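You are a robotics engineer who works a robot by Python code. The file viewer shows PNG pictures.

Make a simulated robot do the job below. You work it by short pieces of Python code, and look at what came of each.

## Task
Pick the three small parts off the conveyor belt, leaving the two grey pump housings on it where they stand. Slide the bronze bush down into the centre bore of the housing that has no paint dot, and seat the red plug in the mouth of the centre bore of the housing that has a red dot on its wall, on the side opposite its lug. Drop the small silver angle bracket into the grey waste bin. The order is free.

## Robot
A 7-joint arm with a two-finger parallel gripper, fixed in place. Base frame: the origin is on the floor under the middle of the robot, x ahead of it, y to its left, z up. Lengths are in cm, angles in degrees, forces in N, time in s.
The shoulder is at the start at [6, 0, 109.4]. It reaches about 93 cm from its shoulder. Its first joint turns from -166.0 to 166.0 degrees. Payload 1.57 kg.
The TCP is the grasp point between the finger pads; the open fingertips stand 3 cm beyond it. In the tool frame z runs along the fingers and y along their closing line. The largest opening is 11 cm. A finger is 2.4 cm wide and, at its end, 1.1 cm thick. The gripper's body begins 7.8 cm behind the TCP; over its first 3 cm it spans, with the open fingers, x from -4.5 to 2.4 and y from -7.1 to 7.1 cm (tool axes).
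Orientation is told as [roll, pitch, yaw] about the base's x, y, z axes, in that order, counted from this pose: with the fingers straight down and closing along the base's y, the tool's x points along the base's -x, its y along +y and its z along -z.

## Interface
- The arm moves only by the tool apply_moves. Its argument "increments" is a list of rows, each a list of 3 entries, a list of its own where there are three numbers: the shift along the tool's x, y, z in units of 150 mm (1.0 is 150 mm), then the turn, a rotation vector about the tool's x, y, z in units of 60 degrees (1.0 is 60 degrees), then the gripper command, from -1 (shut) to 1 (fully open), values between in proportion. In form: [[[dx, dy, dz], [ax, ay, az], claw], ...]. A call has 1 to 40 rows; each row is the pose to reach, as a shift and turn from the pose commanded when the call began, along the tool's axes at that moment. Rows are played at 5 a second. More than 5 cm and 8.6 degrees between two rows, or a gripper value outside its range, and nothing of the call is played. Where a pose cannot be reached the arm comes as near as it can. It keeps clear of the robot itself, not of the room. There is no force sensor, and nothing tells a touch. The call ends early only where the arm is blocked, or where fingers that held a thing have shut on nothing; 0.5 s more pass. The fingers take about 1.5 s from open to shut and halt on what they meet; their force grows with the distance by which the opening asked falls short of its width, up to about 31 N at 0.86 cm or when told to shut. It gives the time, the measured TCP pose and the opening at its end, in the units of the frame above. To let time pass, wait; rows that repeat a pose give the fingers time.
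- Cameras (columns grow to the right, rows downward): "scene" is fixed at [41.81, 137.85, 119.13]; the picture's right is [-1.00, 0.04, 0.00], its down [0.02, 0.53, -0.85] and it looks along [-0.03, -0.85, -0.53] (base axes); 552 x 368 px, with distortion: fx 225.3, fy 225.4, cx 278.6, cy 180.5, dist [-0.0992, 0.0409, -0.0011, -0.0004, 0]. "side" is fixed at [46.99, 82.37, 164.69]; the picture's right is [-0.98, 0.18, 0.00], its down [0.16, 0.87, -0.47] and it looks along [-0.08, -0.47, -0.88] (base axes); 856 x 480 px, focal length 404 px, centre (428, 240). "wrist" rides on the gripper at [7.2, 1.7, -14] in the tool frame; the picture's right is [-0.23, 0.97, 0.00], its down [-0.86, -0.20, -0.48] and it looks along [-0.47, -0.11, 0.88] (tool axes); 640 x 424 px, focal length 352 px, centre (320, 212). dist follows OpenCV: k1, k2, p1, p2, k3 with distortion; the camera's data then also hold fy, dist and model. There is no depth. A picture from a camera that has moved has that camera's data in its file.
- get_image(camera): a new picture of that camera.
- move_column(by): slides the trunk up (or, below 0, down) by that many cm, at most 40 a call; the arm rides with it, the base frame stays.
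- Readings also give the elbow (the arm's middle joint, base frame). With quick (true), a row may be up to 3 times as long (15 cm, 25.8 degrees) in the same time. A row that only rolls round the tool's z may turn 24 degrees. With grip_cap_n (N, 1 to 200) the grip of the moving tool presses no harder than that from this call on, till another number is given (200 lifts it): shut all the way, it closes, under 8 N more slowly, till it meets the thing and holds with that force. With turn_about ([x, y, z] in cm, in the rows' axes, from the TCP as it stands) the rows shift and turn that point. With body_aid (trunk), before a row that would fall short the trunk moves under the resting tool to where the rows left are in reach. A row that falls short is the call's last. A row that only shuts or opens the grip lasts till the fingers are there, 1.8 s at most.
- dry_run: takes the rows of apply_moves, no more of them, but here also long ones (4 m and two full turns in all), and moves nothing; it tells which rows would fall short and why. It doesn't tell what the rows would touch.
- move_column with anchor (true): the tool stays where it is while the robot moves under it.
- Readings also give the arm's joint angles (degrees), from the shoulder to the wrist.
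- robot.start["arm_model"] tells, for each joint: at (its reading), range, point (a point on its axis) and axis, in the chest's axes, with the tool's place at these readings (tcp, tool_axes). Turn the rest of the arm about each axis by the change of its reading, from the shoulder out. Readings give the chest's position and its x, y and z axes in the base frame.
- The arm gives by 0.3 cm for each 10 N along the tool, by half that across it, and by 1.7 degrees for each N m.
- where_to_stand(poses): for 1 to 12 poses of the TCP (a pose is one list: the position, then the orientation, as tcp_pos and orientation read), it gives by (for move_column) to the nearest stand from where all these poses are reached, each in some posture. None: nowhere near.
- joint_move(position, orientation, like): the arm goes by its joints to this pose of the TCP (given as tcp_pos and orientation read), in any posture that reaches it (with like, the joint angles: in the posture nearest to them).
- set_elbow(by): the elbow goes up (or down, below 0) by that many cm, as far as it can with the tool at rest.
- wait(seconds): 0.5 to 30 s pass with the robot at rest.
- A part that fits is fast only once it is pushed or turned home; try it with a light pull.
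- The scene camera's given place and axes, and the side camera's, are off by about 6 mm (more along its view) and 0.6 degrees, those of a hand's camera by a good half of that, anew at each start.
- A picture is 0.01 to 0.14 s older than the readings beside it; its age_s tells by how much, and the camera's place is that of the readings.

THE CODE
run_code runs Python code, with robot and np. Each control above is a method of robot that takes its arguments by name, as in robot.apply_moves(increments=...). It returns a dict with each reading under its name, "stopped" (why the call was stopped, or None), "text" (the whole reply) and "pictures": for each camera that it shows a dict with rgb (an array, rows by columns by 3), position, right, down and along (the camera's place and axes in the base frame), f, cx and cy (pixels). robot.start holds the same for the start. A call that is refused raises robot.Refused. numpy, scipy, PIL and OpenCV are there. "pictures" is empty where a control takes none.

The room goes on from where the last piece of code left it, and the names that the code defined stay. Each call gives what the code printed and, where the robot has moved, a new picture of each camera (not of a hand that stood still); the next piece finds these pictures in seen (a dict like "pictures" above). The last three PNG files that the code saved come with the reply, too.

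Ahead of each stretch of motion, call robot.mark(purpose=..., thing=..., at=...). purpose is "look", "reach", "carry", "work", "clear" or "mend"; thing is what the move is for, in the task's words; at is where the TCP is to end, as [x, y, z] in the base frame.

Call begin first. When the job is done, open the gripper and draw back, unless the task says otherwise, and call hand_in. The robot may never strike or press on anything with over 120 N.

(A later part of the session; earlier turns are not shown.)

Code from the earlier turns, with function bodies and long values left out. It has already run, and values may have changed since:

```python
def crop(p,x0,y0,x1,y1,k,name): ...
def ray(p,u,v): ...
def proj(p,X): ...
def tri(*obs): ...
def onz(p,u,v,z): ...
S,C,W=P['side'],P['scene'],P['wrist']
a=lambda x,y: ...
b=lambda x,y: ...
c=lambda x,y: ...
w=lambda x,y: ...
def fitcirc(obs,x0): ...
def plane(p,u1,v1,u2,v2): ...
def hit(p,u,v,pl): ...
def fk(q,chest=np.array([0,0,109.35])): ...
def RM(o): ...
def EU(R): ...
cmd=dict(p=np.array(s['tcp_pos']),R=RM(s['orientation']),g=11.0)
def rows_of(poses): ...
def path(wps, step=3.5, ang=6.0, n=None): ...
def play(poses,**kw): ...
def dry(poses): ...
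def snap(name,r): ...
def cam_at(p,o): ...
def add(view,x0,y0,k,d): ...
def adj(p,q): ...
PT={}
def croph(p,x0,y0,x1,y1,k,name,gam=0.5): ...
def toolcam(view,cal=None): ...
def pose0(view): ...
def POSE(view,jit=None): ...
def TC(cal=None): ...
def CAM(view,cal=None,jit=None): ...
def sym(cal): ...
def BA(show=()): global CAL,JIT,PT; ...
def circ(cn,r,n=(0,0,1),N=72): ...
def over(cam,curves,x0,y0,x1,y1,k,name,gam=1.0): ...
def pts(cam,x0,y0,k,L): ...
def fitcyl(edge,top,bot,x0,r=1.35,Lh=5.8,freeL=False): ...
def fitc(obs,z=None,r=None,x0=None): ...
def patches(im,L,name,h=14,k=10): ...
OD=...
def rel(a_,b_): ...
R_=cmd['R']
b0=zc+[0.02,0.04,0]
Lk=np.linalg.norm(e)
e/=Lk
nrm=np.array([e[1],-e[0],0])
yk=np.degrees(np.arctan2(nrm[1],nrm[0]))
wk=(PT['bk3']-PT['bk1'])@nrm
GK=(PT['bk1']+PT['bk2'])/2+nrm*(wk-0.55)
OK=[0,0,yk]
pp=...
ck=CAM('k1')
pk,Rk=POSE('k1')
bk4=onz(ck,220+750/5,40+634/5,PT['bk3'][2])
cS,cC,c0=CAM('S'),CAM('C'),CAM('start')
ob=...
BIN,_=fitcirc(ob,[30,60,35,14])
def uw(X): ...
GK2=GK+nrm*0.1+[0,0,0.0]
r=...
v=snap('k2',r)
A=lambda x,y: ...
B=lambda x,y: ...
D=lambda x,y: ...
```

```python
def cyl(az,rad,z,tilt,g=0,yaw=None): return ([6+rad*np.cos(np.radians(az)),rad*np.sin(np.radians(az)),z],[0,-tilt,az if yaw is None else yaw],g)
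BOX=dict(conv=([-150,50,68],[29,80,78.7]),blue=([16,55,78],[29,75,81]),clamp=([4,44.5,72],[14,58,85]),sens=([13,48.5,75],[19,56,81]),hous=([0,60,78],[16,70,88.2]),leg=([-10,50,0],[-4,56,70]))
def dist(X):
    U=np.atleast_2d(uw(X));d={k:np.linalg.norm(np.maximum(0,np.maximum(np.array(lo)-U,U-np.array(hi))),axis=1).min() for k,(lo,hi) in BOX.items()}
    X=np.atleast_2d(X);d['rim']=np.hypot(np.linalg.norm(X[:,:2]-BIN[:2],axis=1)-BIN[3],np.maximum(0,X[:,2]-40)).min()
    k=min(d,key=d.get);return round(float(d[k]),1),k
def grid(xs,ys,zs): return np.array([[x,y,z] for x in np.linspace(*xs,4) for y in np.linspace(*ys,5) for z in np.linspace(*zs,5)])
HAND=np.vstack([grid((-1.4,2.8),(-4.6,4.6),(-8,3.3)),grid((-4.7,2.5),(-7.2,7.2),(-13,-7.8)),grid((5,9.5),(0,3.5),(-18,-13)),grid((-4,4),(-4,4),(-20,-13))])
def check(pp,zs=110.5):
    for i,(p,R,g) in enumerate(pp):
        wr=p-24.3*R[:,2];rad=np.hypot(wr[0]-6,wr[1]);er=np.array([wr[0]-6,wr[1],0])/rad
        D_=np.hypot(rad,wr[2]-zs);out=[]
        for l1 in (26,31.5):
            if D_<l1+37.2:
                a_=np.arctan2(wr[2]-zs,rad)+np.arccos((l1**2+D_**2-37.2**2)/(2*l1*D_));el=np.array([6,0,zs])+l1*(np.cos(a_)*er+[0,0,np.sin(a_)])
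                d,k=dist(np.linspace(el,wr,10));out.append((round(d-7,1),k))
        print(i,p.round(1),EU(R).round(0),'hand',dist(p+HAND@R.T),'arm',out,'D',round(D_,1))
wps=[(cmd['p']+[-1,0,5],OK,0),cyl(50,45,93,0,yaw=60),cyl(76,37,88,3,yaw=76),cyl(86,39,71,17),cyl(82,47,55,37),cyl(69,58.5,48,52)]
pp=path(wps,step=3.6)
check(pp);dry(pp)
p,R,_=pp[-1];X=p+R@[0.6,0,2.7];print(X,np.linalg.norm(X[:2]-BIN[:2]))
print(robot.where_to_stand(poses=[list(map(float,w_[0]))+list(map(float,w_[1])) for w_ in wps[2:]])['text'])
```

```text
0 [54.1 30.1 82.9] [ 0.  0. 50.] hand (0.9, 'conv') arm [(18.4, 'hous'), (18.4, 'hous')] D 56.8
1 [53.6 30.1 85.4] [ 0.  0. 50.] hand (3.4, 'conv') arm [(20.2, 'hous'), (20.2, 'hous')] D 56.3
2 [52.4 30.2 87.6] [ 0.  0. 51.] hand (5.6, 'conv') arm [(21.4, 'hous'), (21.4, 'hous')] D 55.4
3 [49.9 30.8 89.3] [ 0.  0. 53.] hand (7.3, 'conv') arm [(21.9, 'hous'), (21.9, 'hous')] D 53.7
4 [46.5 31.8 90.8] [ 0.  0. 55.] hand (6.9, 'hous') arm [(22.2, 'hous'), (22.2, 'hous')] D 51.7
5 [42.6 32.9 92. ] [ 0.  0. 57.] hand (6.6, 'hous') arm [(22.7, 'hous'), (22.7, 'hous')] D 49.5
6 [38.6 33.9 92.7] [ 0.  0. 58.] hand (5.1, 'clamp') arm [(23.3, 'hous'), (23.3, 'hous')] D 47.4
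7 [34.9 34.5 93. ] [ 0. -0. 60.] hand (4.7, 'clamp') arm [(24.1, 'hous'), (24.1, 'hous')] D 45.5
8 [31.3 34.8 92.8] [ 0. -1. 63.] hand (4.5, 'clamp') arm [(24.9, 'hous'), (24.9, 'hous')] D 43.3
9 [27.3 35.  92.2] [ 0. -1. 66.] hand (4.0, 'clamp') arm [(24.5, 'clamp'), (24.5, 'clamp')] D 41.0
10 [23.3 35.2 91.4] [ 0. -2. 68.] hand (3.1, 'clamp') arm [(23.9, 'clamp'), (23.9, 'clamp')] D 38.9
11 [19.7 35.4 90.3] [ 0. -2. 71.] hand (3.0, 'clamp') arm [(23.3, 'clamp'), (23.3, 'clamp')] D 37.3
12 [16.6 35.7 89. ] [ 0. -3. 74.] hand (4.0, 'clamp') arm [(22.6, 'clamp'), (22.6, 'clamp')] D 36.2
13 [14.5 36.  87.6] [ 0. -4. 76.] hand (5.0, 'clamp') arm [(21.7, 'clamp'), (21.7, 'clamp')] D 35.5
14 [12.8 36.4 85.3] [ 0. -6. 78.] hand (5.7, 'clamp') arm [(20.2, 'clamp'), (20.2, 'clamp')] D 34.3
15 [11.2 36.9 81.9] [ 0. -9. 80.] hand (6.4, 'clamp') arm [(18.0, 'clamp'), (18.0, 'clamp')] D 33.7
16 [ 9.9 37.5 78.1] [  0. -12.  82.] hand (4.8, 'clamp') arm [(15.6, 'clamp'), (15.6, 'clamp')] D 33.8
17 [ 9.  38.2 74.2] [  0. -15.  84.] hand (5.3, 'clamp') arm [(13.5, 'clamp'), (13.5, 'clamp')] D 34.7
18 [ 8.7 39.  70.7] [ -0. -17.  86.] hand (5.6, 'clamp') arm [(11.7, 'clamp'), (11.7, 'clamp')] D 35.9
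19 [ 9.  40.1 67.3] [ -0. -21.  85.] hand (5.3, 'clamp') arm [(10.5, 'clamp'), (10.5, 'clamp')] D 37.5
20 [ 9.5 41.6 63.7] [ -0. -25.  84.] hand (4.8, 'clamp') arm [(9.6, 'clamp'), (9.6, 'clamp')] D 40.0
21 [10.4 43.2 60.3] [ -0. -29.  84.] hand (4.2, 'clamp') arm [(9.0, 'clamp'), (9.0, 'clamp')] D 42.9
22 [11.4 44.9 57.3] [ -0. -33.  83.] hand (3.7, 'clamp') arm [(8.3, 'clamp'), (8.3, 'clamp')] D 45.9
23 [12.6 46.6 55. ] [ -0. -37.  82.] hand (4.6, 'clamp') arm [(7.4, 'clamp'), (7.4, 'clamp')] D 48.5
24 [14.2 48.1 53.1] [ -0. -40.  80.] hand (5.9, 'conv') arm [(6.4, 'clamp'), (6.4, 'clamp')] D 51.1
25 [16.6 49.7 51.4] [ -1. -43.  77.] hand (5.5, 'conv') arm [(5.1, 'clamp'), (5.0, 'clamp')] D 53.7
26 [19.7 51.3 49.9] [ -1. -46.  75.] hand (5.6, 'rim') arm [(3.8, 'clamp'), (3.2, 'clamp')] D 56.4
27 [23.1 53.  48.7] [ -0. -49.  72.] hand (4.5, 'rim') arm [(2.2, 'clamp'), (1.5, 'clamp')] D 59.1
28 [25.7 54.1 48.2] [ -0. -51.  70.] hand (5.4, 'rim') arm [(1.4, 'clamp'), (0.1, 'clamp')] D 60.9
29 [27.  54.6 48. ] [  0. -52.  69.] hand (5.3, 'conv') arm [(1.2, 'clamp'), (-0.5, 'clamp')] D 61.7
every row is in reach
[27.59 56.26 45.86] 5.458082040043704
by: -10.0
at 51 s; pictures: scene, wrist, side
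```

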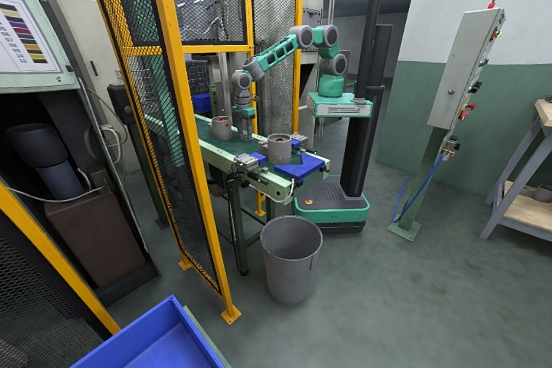

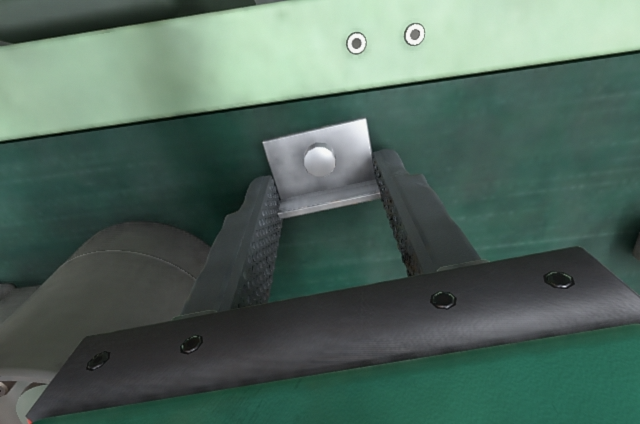

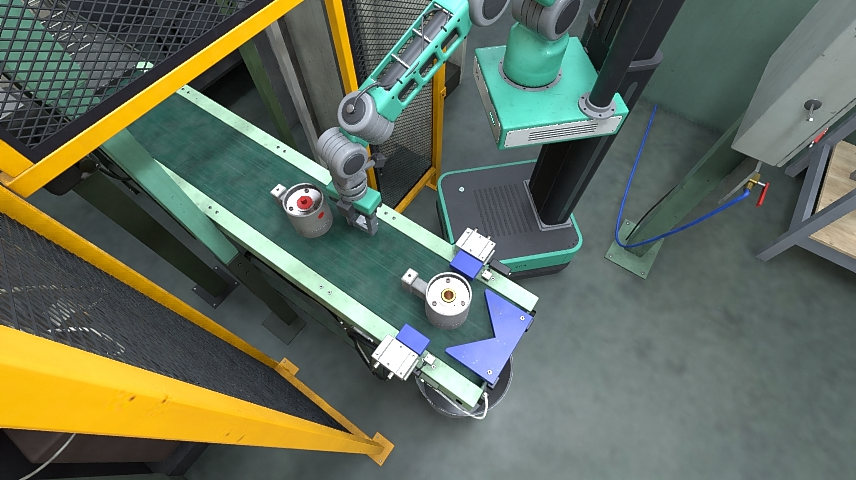

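```python
def U(u_,w_,z,tilt,yaw=47,g=0): return ([(w_-u_)*.7071,(w_+u_)*.7071,z],[0,-tilt,yaw],g)
wps=[(cmd['p']+[-1,0,5],OK,0),U(-2,46,92,0,50),U(17,35,86,4,49),U(22.5,37,70,18),U(22.5,45.5,56,37),U(21.5,58,48.5,53)]
pp=path(wps,step=3.6)
check(pp);dry(pp)
p,R,_=pp[-1];X=p+R@[0.6,0,2.7];print(X,np.linalg.norm(X[:2]-BIN[:2]))
```

```text
0 [54.1 30.1 82.9] [ 0.  0. 50.] hand (0.9, 'conv') arm [(18.5, 'hous'), (18.5, 'hous')] D 56.8
1 [53.6 30.1 85.4] [ 0.  0. 50.] hand (3.4, 'conv') arm [(20.2, 'hous'), (20.2, 'hous')] D 56.3
2 [52.4 30.1 87.4] [ 0.  0. 50.] hand (5.4, 'conv') arm [(21.4, 'hous'), (21.4, 'hous')] D 55.3
3 [49.8 30.2 88.9] [ 0.  0. 50.] hand (6.9, 'conv') arm [(21.8, 'hous'), (21.8, 'hous')] D 53.3
4 [46.2 30.3 90.2] [ 0.  0. 50.] hand (8.1, 'hous') arm [(22.2, 'hous'), (22.2, 'hous')] D 50.6
5 [42.1 30.6 91.1] [ 0.  0. 50.] hand (8.0, 'clamp') arm [(22.7, 'hous'), (22.7, 'hous')] D 47.6
6 [38.  30.8 91.8] [ 0.  0. 50.] hand (5.6, 'clamp') arm [(23.5, 'hous'), (23.5, 'hous')] D 44.8
7 [34.2 31.1 92. ] [ 0.  0. 50.] hand (4.0, 'clamp') arm [(24.4, 'hous'), (24.4, 'hous')] D 42.4
8 [30.6 31.5 91.8] [-0. -1. 50.] hand (3.5, 'clamp') arm [(24.3, 'clamp'), (24.3, 'clamp')] D 40.1
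9 [26.5 32.2 91.3] [-0. -1. 50.] hand (3.4, 'clamp') arm [(23.8, 'clamp'), (23.8, 'clamp')] D 38.0
10 [22.4 33.1 90.5] [-0. -2. 50.] hand (4.1, 'clamp') arm [(23.4, 'clamp'), (23.4, 'clamp')] D 36.5
11 [18.6 34.1 89.4] [-0. -2. 49.] hand (5.4, 'clamp') arm [(22.8, 'clamp'), (22.8, 'clamp')] D 35.6
12 [15.5 35.2 88.1] [-0. -3. 49.] hand (6.7, 'clamp') arm [(22.2, 'clamp'), (22.2, 'clamp')] D 35.3
13 [13.3 36.3 86.7] [-0. -4. 49.] hand (7.5, 'clamp') arm [(21.3, 'clamp'), (21.3, 'clamp')] D 35.7
14 [12.3 37.3 85. ] [-0. -6. 49.] hand (7.4, 'clamp') arm [(20.2, 'clamp'), (20.2, 'clamp')] D 35.9
15 [11.5 38.3 82.2] [-0. -8. 48.] hand (7.1, 'clamp') arm [(18.2, 'clamp'), (18.2, 'clamp')] D 36.1
16 [10.9 39.4 78.5] [ -0. -11.  48.] hand (5.9, 'clamp') arm [(15.9, 'clamp'), (15.9, 'clamp')] D 36.8
17 [10.5 40.6 74.6] [ -0. -14.  48.] hand (5.5, 'clamp') arm [(13.7, 'clamp'), (13.7, 'clamp')] D 38.2
18 [10.3 41.7 70.9] [ -0. -17.  47.] hand (5.4, 'clamp') arm [(12.2, 'clamp'), (12.2, 'clamp')] D 40.0
19 [10.5 42.9 67.7] [ -0. -21.  47.] hand (5.2, 'clamp') arm [(11.5, 'clamp'), (11.5, 'clamp')] D 41.8
20 [11.5 44.1 64.4] [  0. -25.  47.] hand (4.4, 'clamp') arm [(10.8, 'clamp'), (10.8, 'clamp')] D 43.9
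21 [13.  45.4 61.2] [  0. -29.  47.] hand (3.6, 'clamp') arm [(10.3, 'clamp'), (10.3, 'clamp')] D 46.3
22 [14.7 46.8 58.2] [ -0. -33.  47.] hand (3.8, 'clamp') arm [(9.6, 'clamp'), (9.6, 'clamp')] D 48.9
23 [16.5 48.3 55.7] [ -0. -37.  47.] hand (4.2, 'clamp') arm [(8.7, 'clamp'), (8.7, 'clamp')] D 51.6
24 [18.4 50.  53.6] [  0. -41.  47.] hand (5.7, 'clamp') arm [(7.5, 'clamp'), (7.5, 'clamp')] D 54.4
25 [20.6 51.9 51.6] [  0. -45.  47.] hand (5.9, 'conv') arm [(6.3, 'clamp'), (6.2, 'clamp')] D 57.4
26 [23.1 54.  49.9] [  0. -49.  47.] hand (6.2, 'rim') arm [(4.8, 'clamp'), (4.5, 'clamp')] D 60.5
27 [24.9 55.5 48.9] [ -0. -52.  47.] hand (6.5, 'rim') arm [(4.3, 'clamp'), (3.4, 'clamp')] D 62.6
28 [25.8 56.2 48.5] [  0. -53.  47.] hand (6.7, 'conv') arm [(2.8, 'clamp')] D 63.7
every row is in reach
[27.03 57.53 46.4 ] 5.564750769459881
at 51 s; pictures: scene, wrist, side
```

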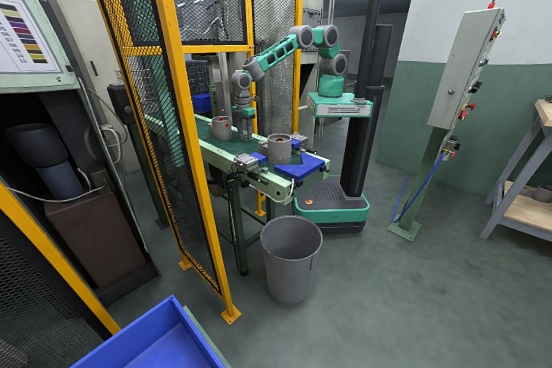

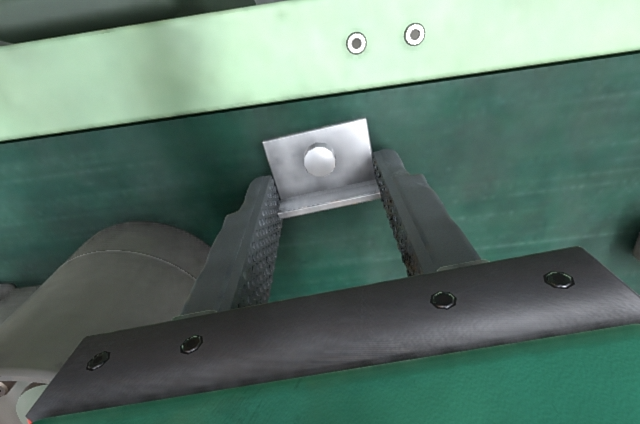

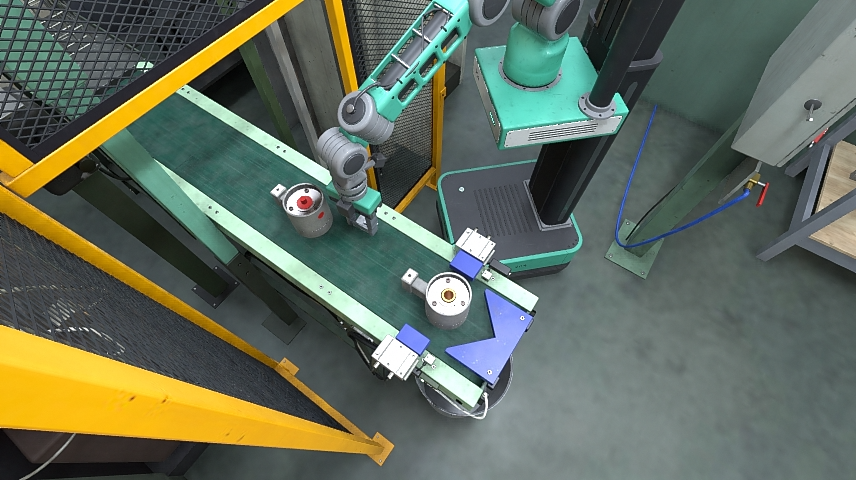

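```python
wps=[(cmd['p']+[-1,0,5],OK,0),U(-2,45.5,92.5,0,50),U(17.5,34.5,86,4,49),U(24,36,70,18),U(24,43.5,56.5,36)]
END=U(22,57.5,48,53)
pp=path(wps,step=3.3)
dry(pp)
robot.mark(purpose='carry',thing='silver angle bracket',at=[float(x) for x in END[0]])
r=play(pp)
v=snap('n1',r)
croph(v['c'],240,90,380,310,4.5,'a.png',.7)
f_=fk(r['joint angles'],np.array(r['chest position']));print(uw(f_[2]),[dist(x) for x in f_[2]])
```

```text
every row is in reach
time_s: 57.3
tcp_pos: [13.91, 47.84, 56.34]
orientation: [0.1, -35.9, 46.6]
opening: 5.09
joint angles: [-98.2, 47.8, 74.2, 40.7, 27.5, -6.2, 48.8]
elbow: [2.57, 22.68, 109.25]
joints allow a turn about the tool's z of: [120.0, -220.0]
trunk travel left (down, up): [-51.3, 7.7]
chest position: [0.03, 0.03, 110.46]
chest axes: [[1.0, 0.0, 0.0], [0.0, 1.0, -0.0001], [0.0, 0.0001, 1.0]]
stopped None | cmd [13.79 47.73 56.5 ] [  0. -36.  47.] rows 27
[[ -4.26   4.27  94.06]
 [ -4.26   4.27 110.47]
 [  5.01  11.21 120.98]
 [ 14.06  17.98 109.54]
 [ 23.88  25.33  82.68]
 [ 23.38  29.4   76.14]
 [ 23.5   33.51  70.47]] [(42.1, 'clamp'), (48.3, 'clamp'), (49.0, 'clamp'), (36.1, 'clamp'), (21.6, 'clamp'), (17.8, 'clamp'), (14.6, 'clamp')]
at 57 s; pictures: scene, wrist, side, a.png
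```

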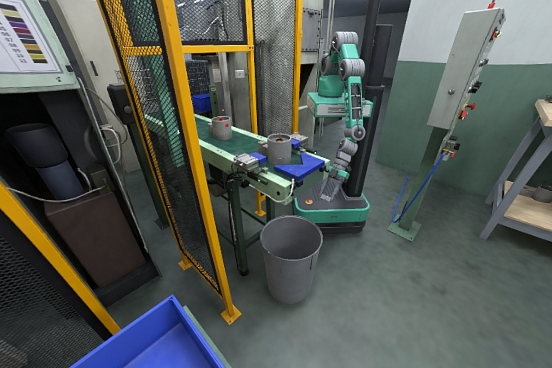

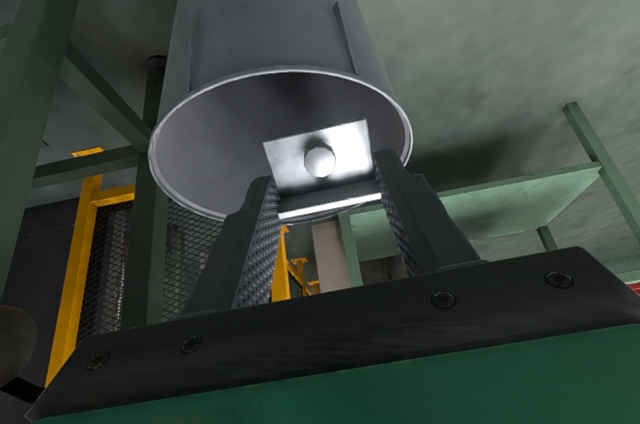

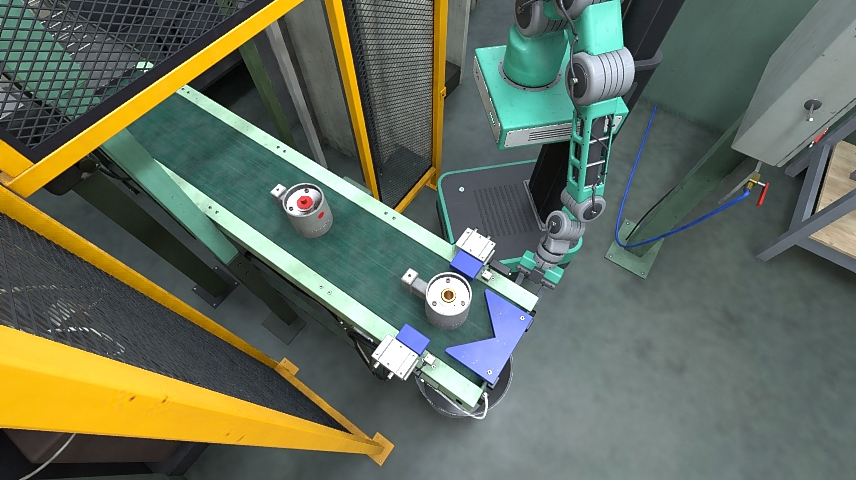

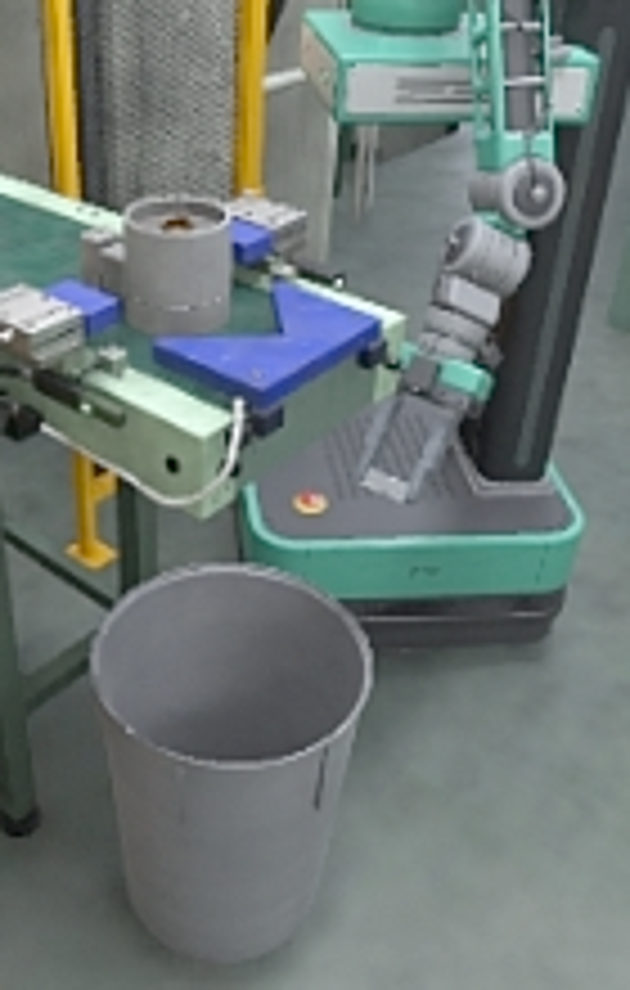

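```python
cn1=CAM('n1')
ob2=pts(cn1,0,0,1,[(150,155),(165,117),(215,83),(290,68),(360,80),(400,108),(411,140),(165,190),(210,216)])
BIN,e_=fitcirc(ob+ob2,BIN);print(BIN,e_)
pp=path([U(23.3,50,51,45),END],step=2.4)
check(pp);dry(pp)
p,R,_=pp[-1];X=p+R@[0.6,0,2.7];dd=np.linalg.norm(X[:2]-BIN[:2]);print(X,dd)
if dd<7.5 and BIN[2]<41.5:
    r=play(pp)
    v=snap('n2',r)
    croph(v['c'],240,90,380,310,4.5,'a.png',.7)
    f_=fk(r['joint angles'],np.array(r['chest position']));print([dist(x) for x in f_[2]])
```

```text
[32.48 58.77 39.78 14.82] 0.8162618853186157
0 [14.2 48.1 55.9] [  0. -37.  47.] hand (5.8, 'clamp') arm [(10.7, 'clamp'), (10.7, 'clamp')] D 51.4
1 [15.1 48.8 54.7] [  0. -39.  47.] hand (6.0, 'clamp') arm [(10.2, 'clamp'), (10.2, 'clamp')] D 52.7
2 [16.5 50.  53.1] [  0. -41.  47.] hand (6.8, 'clamp') arm [(9.3, 'clamp'), (9.3, 'clamp')] D 54.7
3 [18.  51.1 51.7] [  0. -44.  47.] hand (7.2, 'conv') arm [(8.5, 'clamp'), (8.4, 'clamp')] D 56.7
4 [19.6 52.3 50.5] [  0. -46.  47.] hand (6.2, 'rim') arm [(7.4, 'clamp'), (7.2, 'clamp')] D 58.5
5 [21.3 53.6 49.5] [ -0. -48.  47.] hand (5.3, 'rim') arm [(6.4, 'clamp'), (6.1, 'clamp')] D 60.4
6 [23.1 54.9 48.7] [  0. -51.  47.] hand (5.1, 'rim') arm [(5.6, 'clamp'), (4.9, 'clamp')] D 62.2
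7 [24.4 55.8 48.2] [ -0. -52.  47.] hand (5.6, 'rim') arm [(4.0, 'clamp')] D 63.4
8 [25.1 56.2 48. ] [  0. -53.  47.] hand (6.0, 'rim') arm [(3.5, 'clamp')] D 64.0
every row is in reach
[26.33 57.53 45.9 ] 6.281452135995607
time_s: 60.2
tcp_pos: [25.28, 56.12, 48.09]
orientation: [-0.2, -53.2, 46.9]
opening: 5.09
joint angles: [-87.7, 101.7, 28.2, 27.3, 33.8, -18.9, 39.7]
elbow: [7.0, 24.79, 94.14]
joints allow a turn about the tool's z of: [20.0, -210.0]
trunk travel left (down, up): [-51.3, 7.7]
chest position: [0.05, 0.04, 110.13]
chest axes: [[1.0, 0.0, 0.0], [0.0, 1.0, -0.0002], [0.0, 0.0002, 1.0]]
stopped None | cmd [25.1  56.21 48.  ] [  0. -53.  47.] rows 9
[(42.0, 'clamp'), (48.1, 'clamp'), (36.3, 'clamp'), (23.7, 'clamp'), (14.4, 'clamp'), (13.0, 'conv'), (11.4, 'conv')]
at 60 s; pictures: scene, wrist, side, a.png
```

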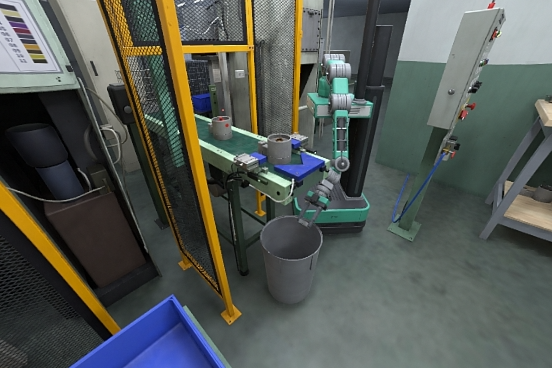

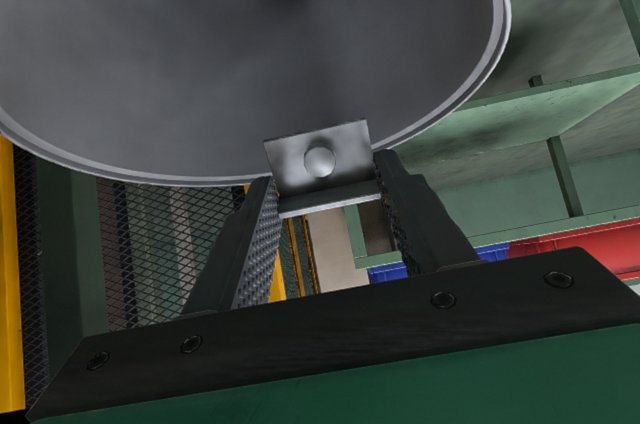

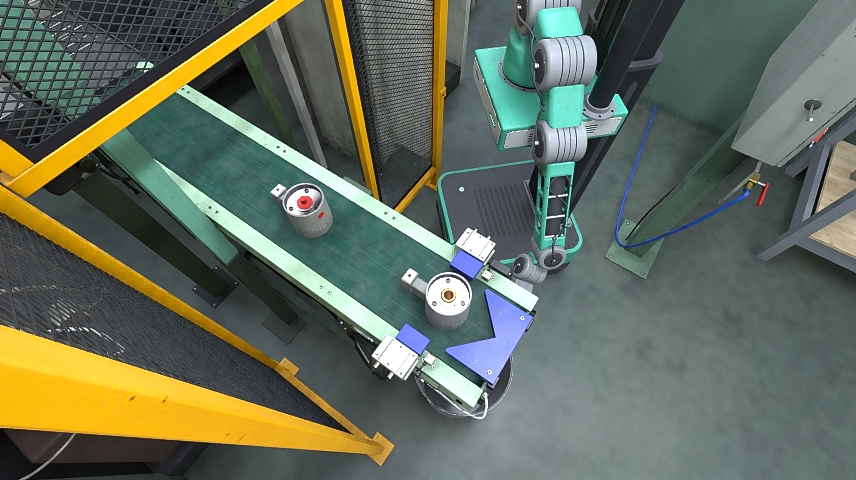

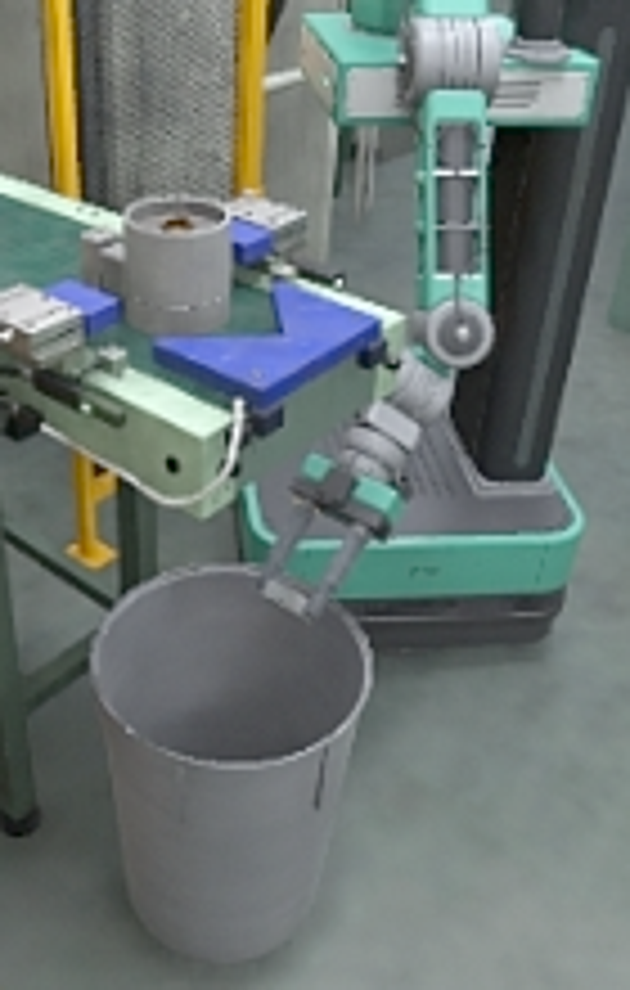

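```python
robot.mark(purpose='clear',thing='silver angle bracket',at=cmd['p'].tolist())
r=play([(cmd['p'],cmd['R'],9.0)])
v=snap('n3',r)
croph(v['c'],240,160,360,330,5.5,'a.png',.7)
# share of the bin's floor that the wrist camera would see from poses on the way back
gx,gy=np.meshgrid(np.linspace(-11,11,23),np.linspace(-11,11,23));m=gx**2+gy**2<121
FL=np.stack([gx[m]+BIN[0],gy[m]+BIN[1],np.full(m.sum(),1.5)],1)
def vis(p,o):
    cam=cam_at(p,o);c_=cam['position'];t=(BIN[2]-FL[:,2])/(c_[2]-FL[:,2]);Q=FL+(c_-FL)*t[:,None]
    ok=np.linalg.norm(Q[:,:2]-BIN[:2],axis=1)<14;uv=proj(cam,FL);ok&=(uv[:,1]>0)&(uv[:,1]<270)&(uv[:,0]>0)&(uv[:,0]<640)
    for z in (69,74,79):
        if c_[2]>z:
            Q=uw(FL+(c_-FL)*((z-FL[:,2])/(c_[2]-FL[:,2]))[:,None]);ok&=~((Q[:,0]<28)&(Q[:,1]>51))
    return round(ok.mean(),2)
for w_ in [U(23.3,50,51,45),U(24,43.5,56.5,36),U(24,39,64,26),U(24,36,70,18),U(24,36,78,10),U(23,37,86,4),U(22,38,95,0),U(22,40,105,0)]: print(np.round(w_[0]),vis(w_[0],w_[1]))
```

```text
time_s: 61.4
tcp_pos: [25.27, 56.1, 48.06]
orientation: [-0.3, -53.2, 46.9]
opening: 8.99
joint angles: [-87.8, 101.8, 28.2, 27.2, 33.8, -18.8, 39.7]
elbow: [7.0, 24.79, 94.14]
joints allow a turn about the tool's z of: [20.0, -210.0]
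trunk travel left (down, up): [-51.3, 7.7]
chest position: [0.05, 0.04, 110.13]
chest axes: [[1.0, 0.0, 0.0], [0.0, 1.0, -0.0002], [0.0, 0.0002, 1.0]]
stopped None | cmd [25.1  56.21 48.  ] [  0. -53.  47.] rows 1
[19. 52. 51.] 0.0
[14. 48. 56.] 0.0
[11. 45. 64.] 0.0
[ 8. 42. 70.] 0.01
[ 8. 42. 78.] 0.21
[10. 42. 86.] 0.44
[11. 42. 95.] 0.62
[ 13.  44. 105.] 0.75
at 62 s; pictures: scene, wrist, side, a.png
```

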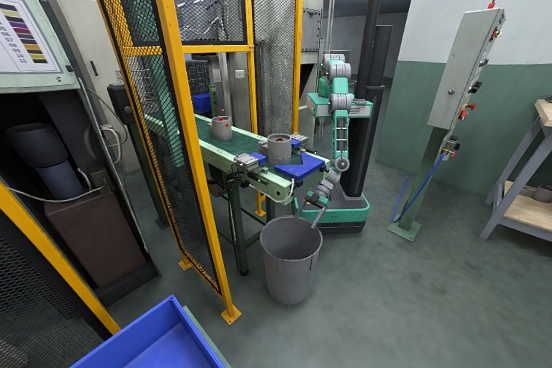

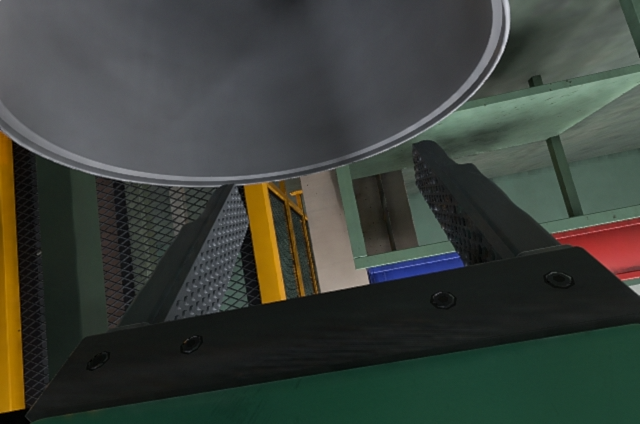

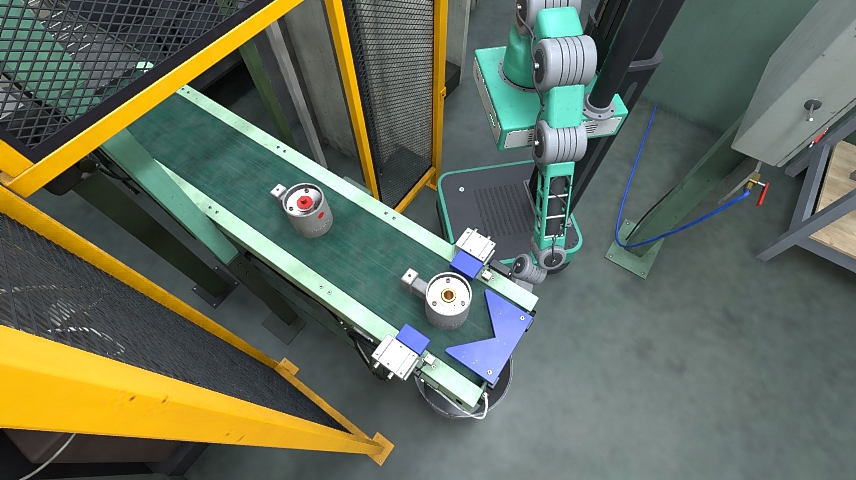

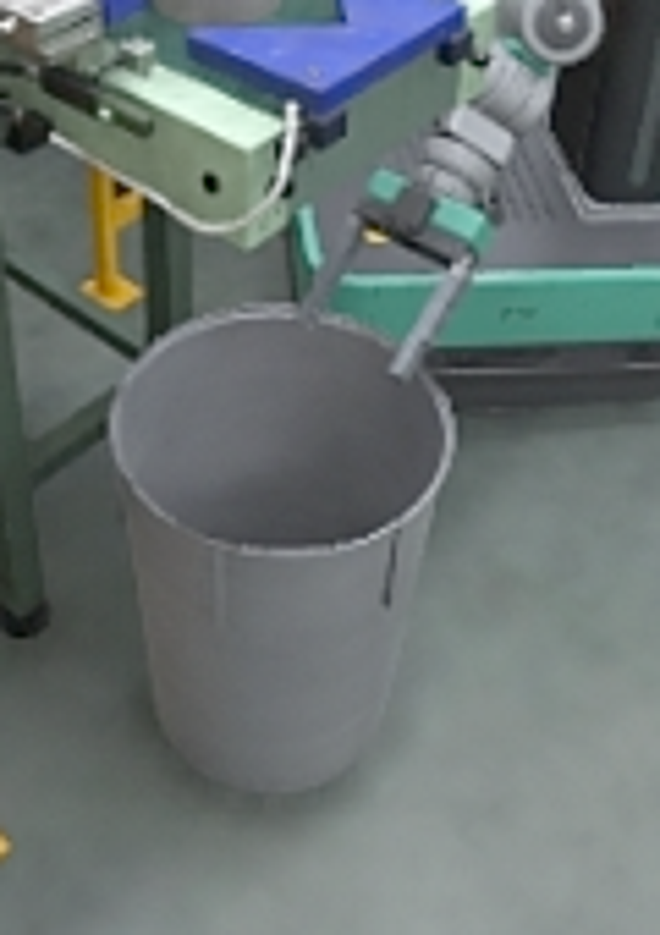

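```python
wps=[U(23.3,50,51,45,g=9),U(24,43.5,56.5,36,g=9),U(24.5,36,70,18,g=9),U(25,37.5,86,6,g=10),U(26,45,102,0,g=11)]
pp=path(wps,step=3.4)
check(pp);dry(pp);print(vis(*wps[-1][:2]))
robot.mark(purpose='clear',thing='silver angle bracket',at=[float(x) for x in wps[-1][0]])
r=play(pp)
v=snap('e1',r)
croph(v['w'],200,20,420,220,5,'a.png',.6);crop(v['s'],260,160,500,340,4.5,'b.png');croph(v['c'],190,100,370,320,4.5,'c.png',.7)
```

```text
0 [24.2 55.6 48.3] [ -0. -52.  47.] hand (5.5, 'rim') arm [(5.3, 'clamp'), (4.1, 'clamp')] D 63.2
1 [22.4 54.4 49. ] [ -0. -50.  47.] hand (5.1, 'rim') arm [(5.8, 'clamp'), (5.4, 'clamp')] D 61.5
2 [20.  52.6 50.3] [ -0. -47.  47.] hand (6.0, 'rim') arm [(7.2, 'clamp'), (7.0, 'clamp')] D 59.0
3 [17.7 51.  51.9] [ -0. -43.  47.] hand (7.2, 'conv') arm [(8.6, 'clamp'), (8.6, 'clamp')] D 56.4
4 [15.7 49.3 54. ] [ -0. -40.  47.] hand (6.3, 'clamp') arm [(9.8, 'clamp'), (9.8, 'clamp')] D 53.6
5 [13.9 47.8 56.3] [  0. -36.  47.] hand (5.8, 'clamp') arm [(10.9, 'clamp'), (10.9, 'clamp')] D 50.9
6 [12.3 46.5 58.9] [ -0. -32.  47.] hand (5.5, 'clamp') arm [(11.7, 'clamp'), (11.7, 'clamp')] D 48.4
7 [10.7 45.  61.7] [ -0. -29.  47.] hand (5.6, 'clamp') arm [(12.4, 'clamp'), (12.4, 'clamp')] D 45.9
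8 [ 9.3 43.8 64.6] [  0. -25.  47.] hand (6.6, 'clamp') arm [(12.9, 'clamp'), (12.9, 'clamp')] D 43.6
9 [ 8.4 43.  67.7] [ -0. -21.  47.] hand (7.2, 'clamp') arm [(13.4, 'clamp'), (13.4, 'clamp')] D 42.0
10 [ 8.1 42.8 70.8] [ -0. -17.  47.] hand (7.0, 'clamp') arm [(13.8, 'clamp'), (13.8, 'clamp')] D 41.1
11 [ 8.2 42.9 74. ] [ -0. -15.  47.] hand (6.6, 'clamp') arm [(14.8, 'clamp'), (14.8, 'clamp')] D 40.5
12 [ 8.3 43.1 77.3] [  0. -12.  47.] hand (6.2, 'clamp') arm [(16.3, 'clamp'), (16.3, 'clamp')] D 40.5
13 [ 8.5 43.5 80.7] [  0. -10.  47.] hand (7.0, 'clamp') arm [(18.3, 'clamp'), (18.3, 'clamp')] D 40.8
14 [ 8.7 43.9 84. ] [-0. -8. 47.] hand (8.3, 'clamp') arm [(20.6, 'clamp'), (20.6, 'clamp')] D 41.6
15 [ 8.9 44.4 87.1] [-0. -6. 47.] hand (8.2, 'clamp') arm [(23.0, 'clamp'), (23.0, 'clamp')] D 42.7
16 [ 9.4 45.1 90.2] [-0. -4. 47.] hand (8.1, 'clamp') arm [(25.4, 'clamp'), (25.4, 'clamp')] D 44.0
17 [10.2 46.1 93.3] [-0. -3. 47.] hand (9.0, 'clamp') arm [(28.0, 'clamp'), (28.0, 'clamp')] D 45.7
18 [11.1 47.3 96.2] [ 0. -2. 47.] hand (10.7, 'clamp') arm [(30.6, 'clamp'), (30.6, 'clamp')] D 47.9
19 [12.2 48.7 99.1] [ 0. -1. 47.] hand (13.1, 'clamp') arm [(33.2, 'clamp'), (33.2, 'clamp')] D 50.4
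20 [ 13.   49.7 101.1] [ 0. -0. 47.] hand (14.7, 'clamp') arm [(34.6, 'hous'), (34.6, 'hous')] D 52.2
21 [ 13.4  50.2 102. ] [ 0.  0. 47.] hand (15.6, 'clamp') arm [(35.2, 'hous'), (35.2, 'hous')] D 53.2
every row is in reach
0.64
time_s: 66.5
tcp_pos: [13.23, 50.18, 102.01]
orientation: [0.0, -0.4, 46.9]
opening: 10.8
joint angles: [-81.9, 11.4, 21.8, 78.4, 0.7, 68.1, 34.4]
elbow: [7.84, 14.62, 136.95]
joints allow a turn about the tool's z of: [130.0, -200.0]
trunk travel left (down, up): [-51.3, 7.7]
chest position: [0.05, 0.05, 110.13]
chest axes: [[1.0, 0.0, 0.0], [0.0, 1.0, -0.0003], [0.0, 0.0003, 1.0]]
stopped None | cmd [ 13.43  50.2  102.  ] [ 0.  0. 47.] rows 22
at 67 s; pictures: scene, wrist, side, a.png, b.png, c.png
```

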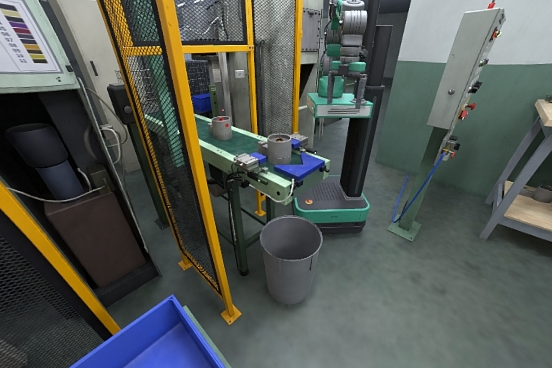

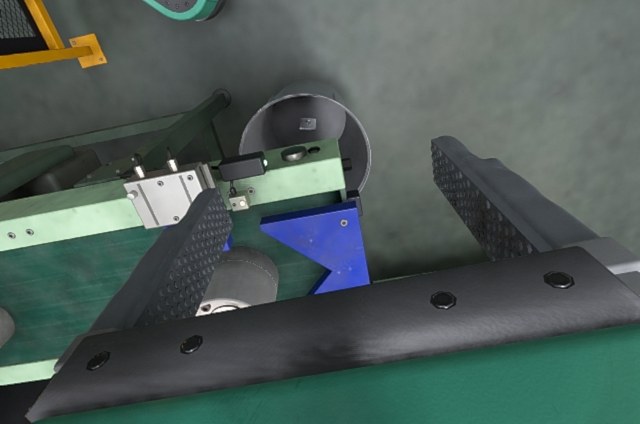

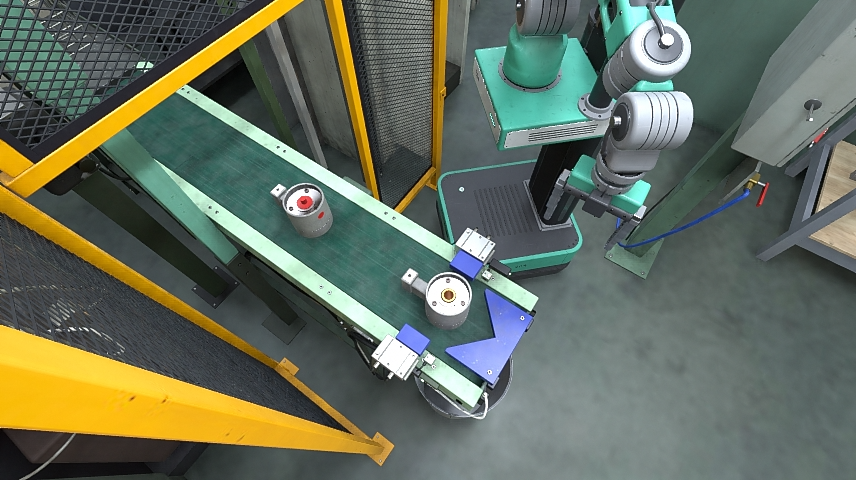

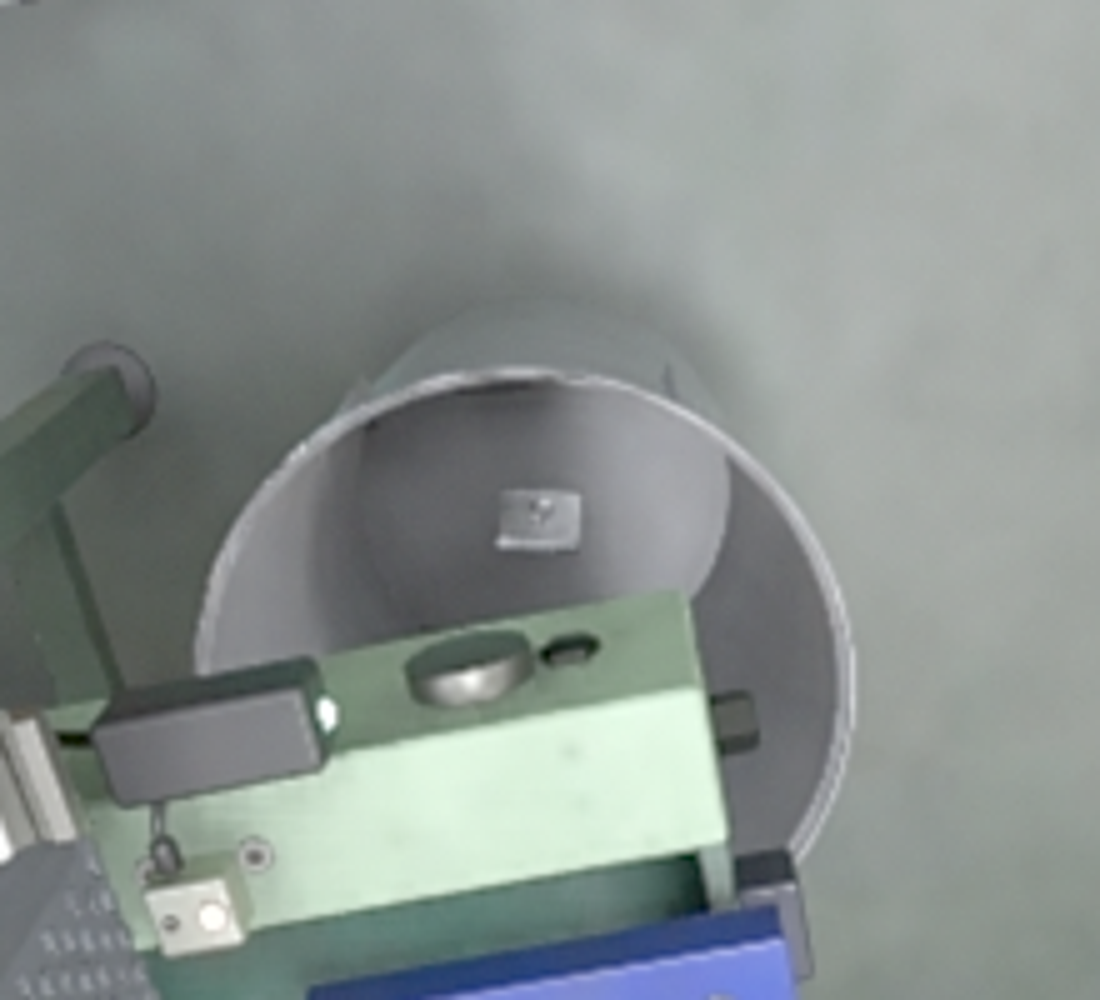

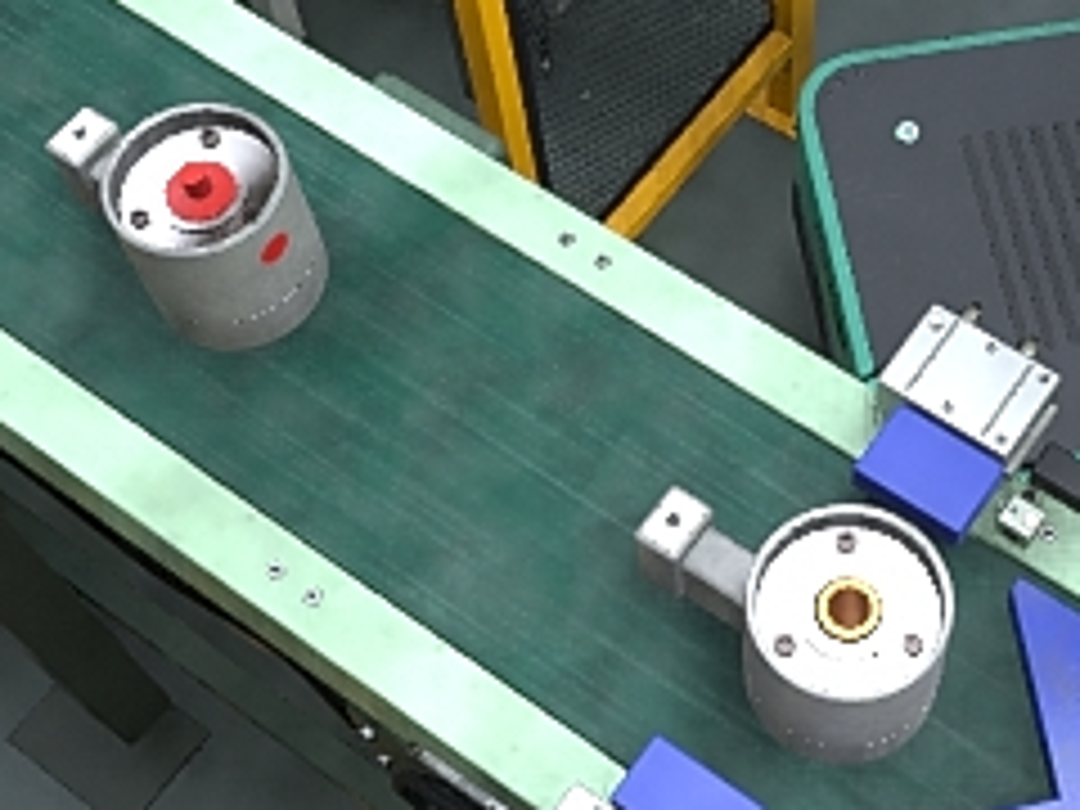

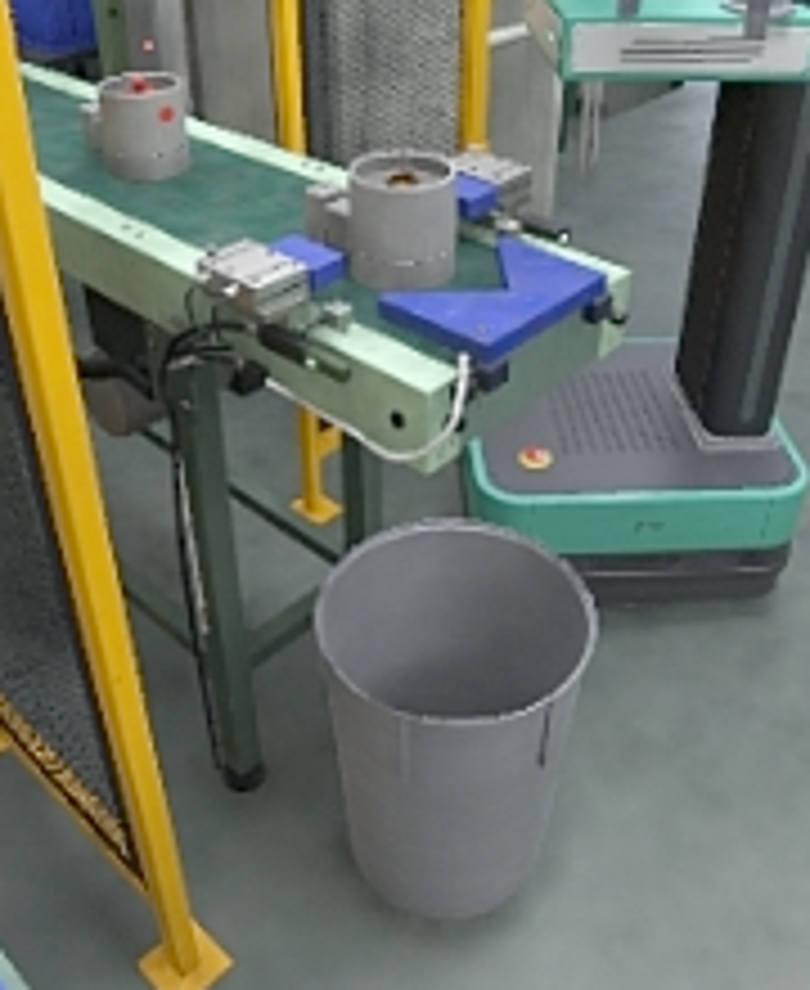

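Request:
hand_in()

```text
Handed in.
```

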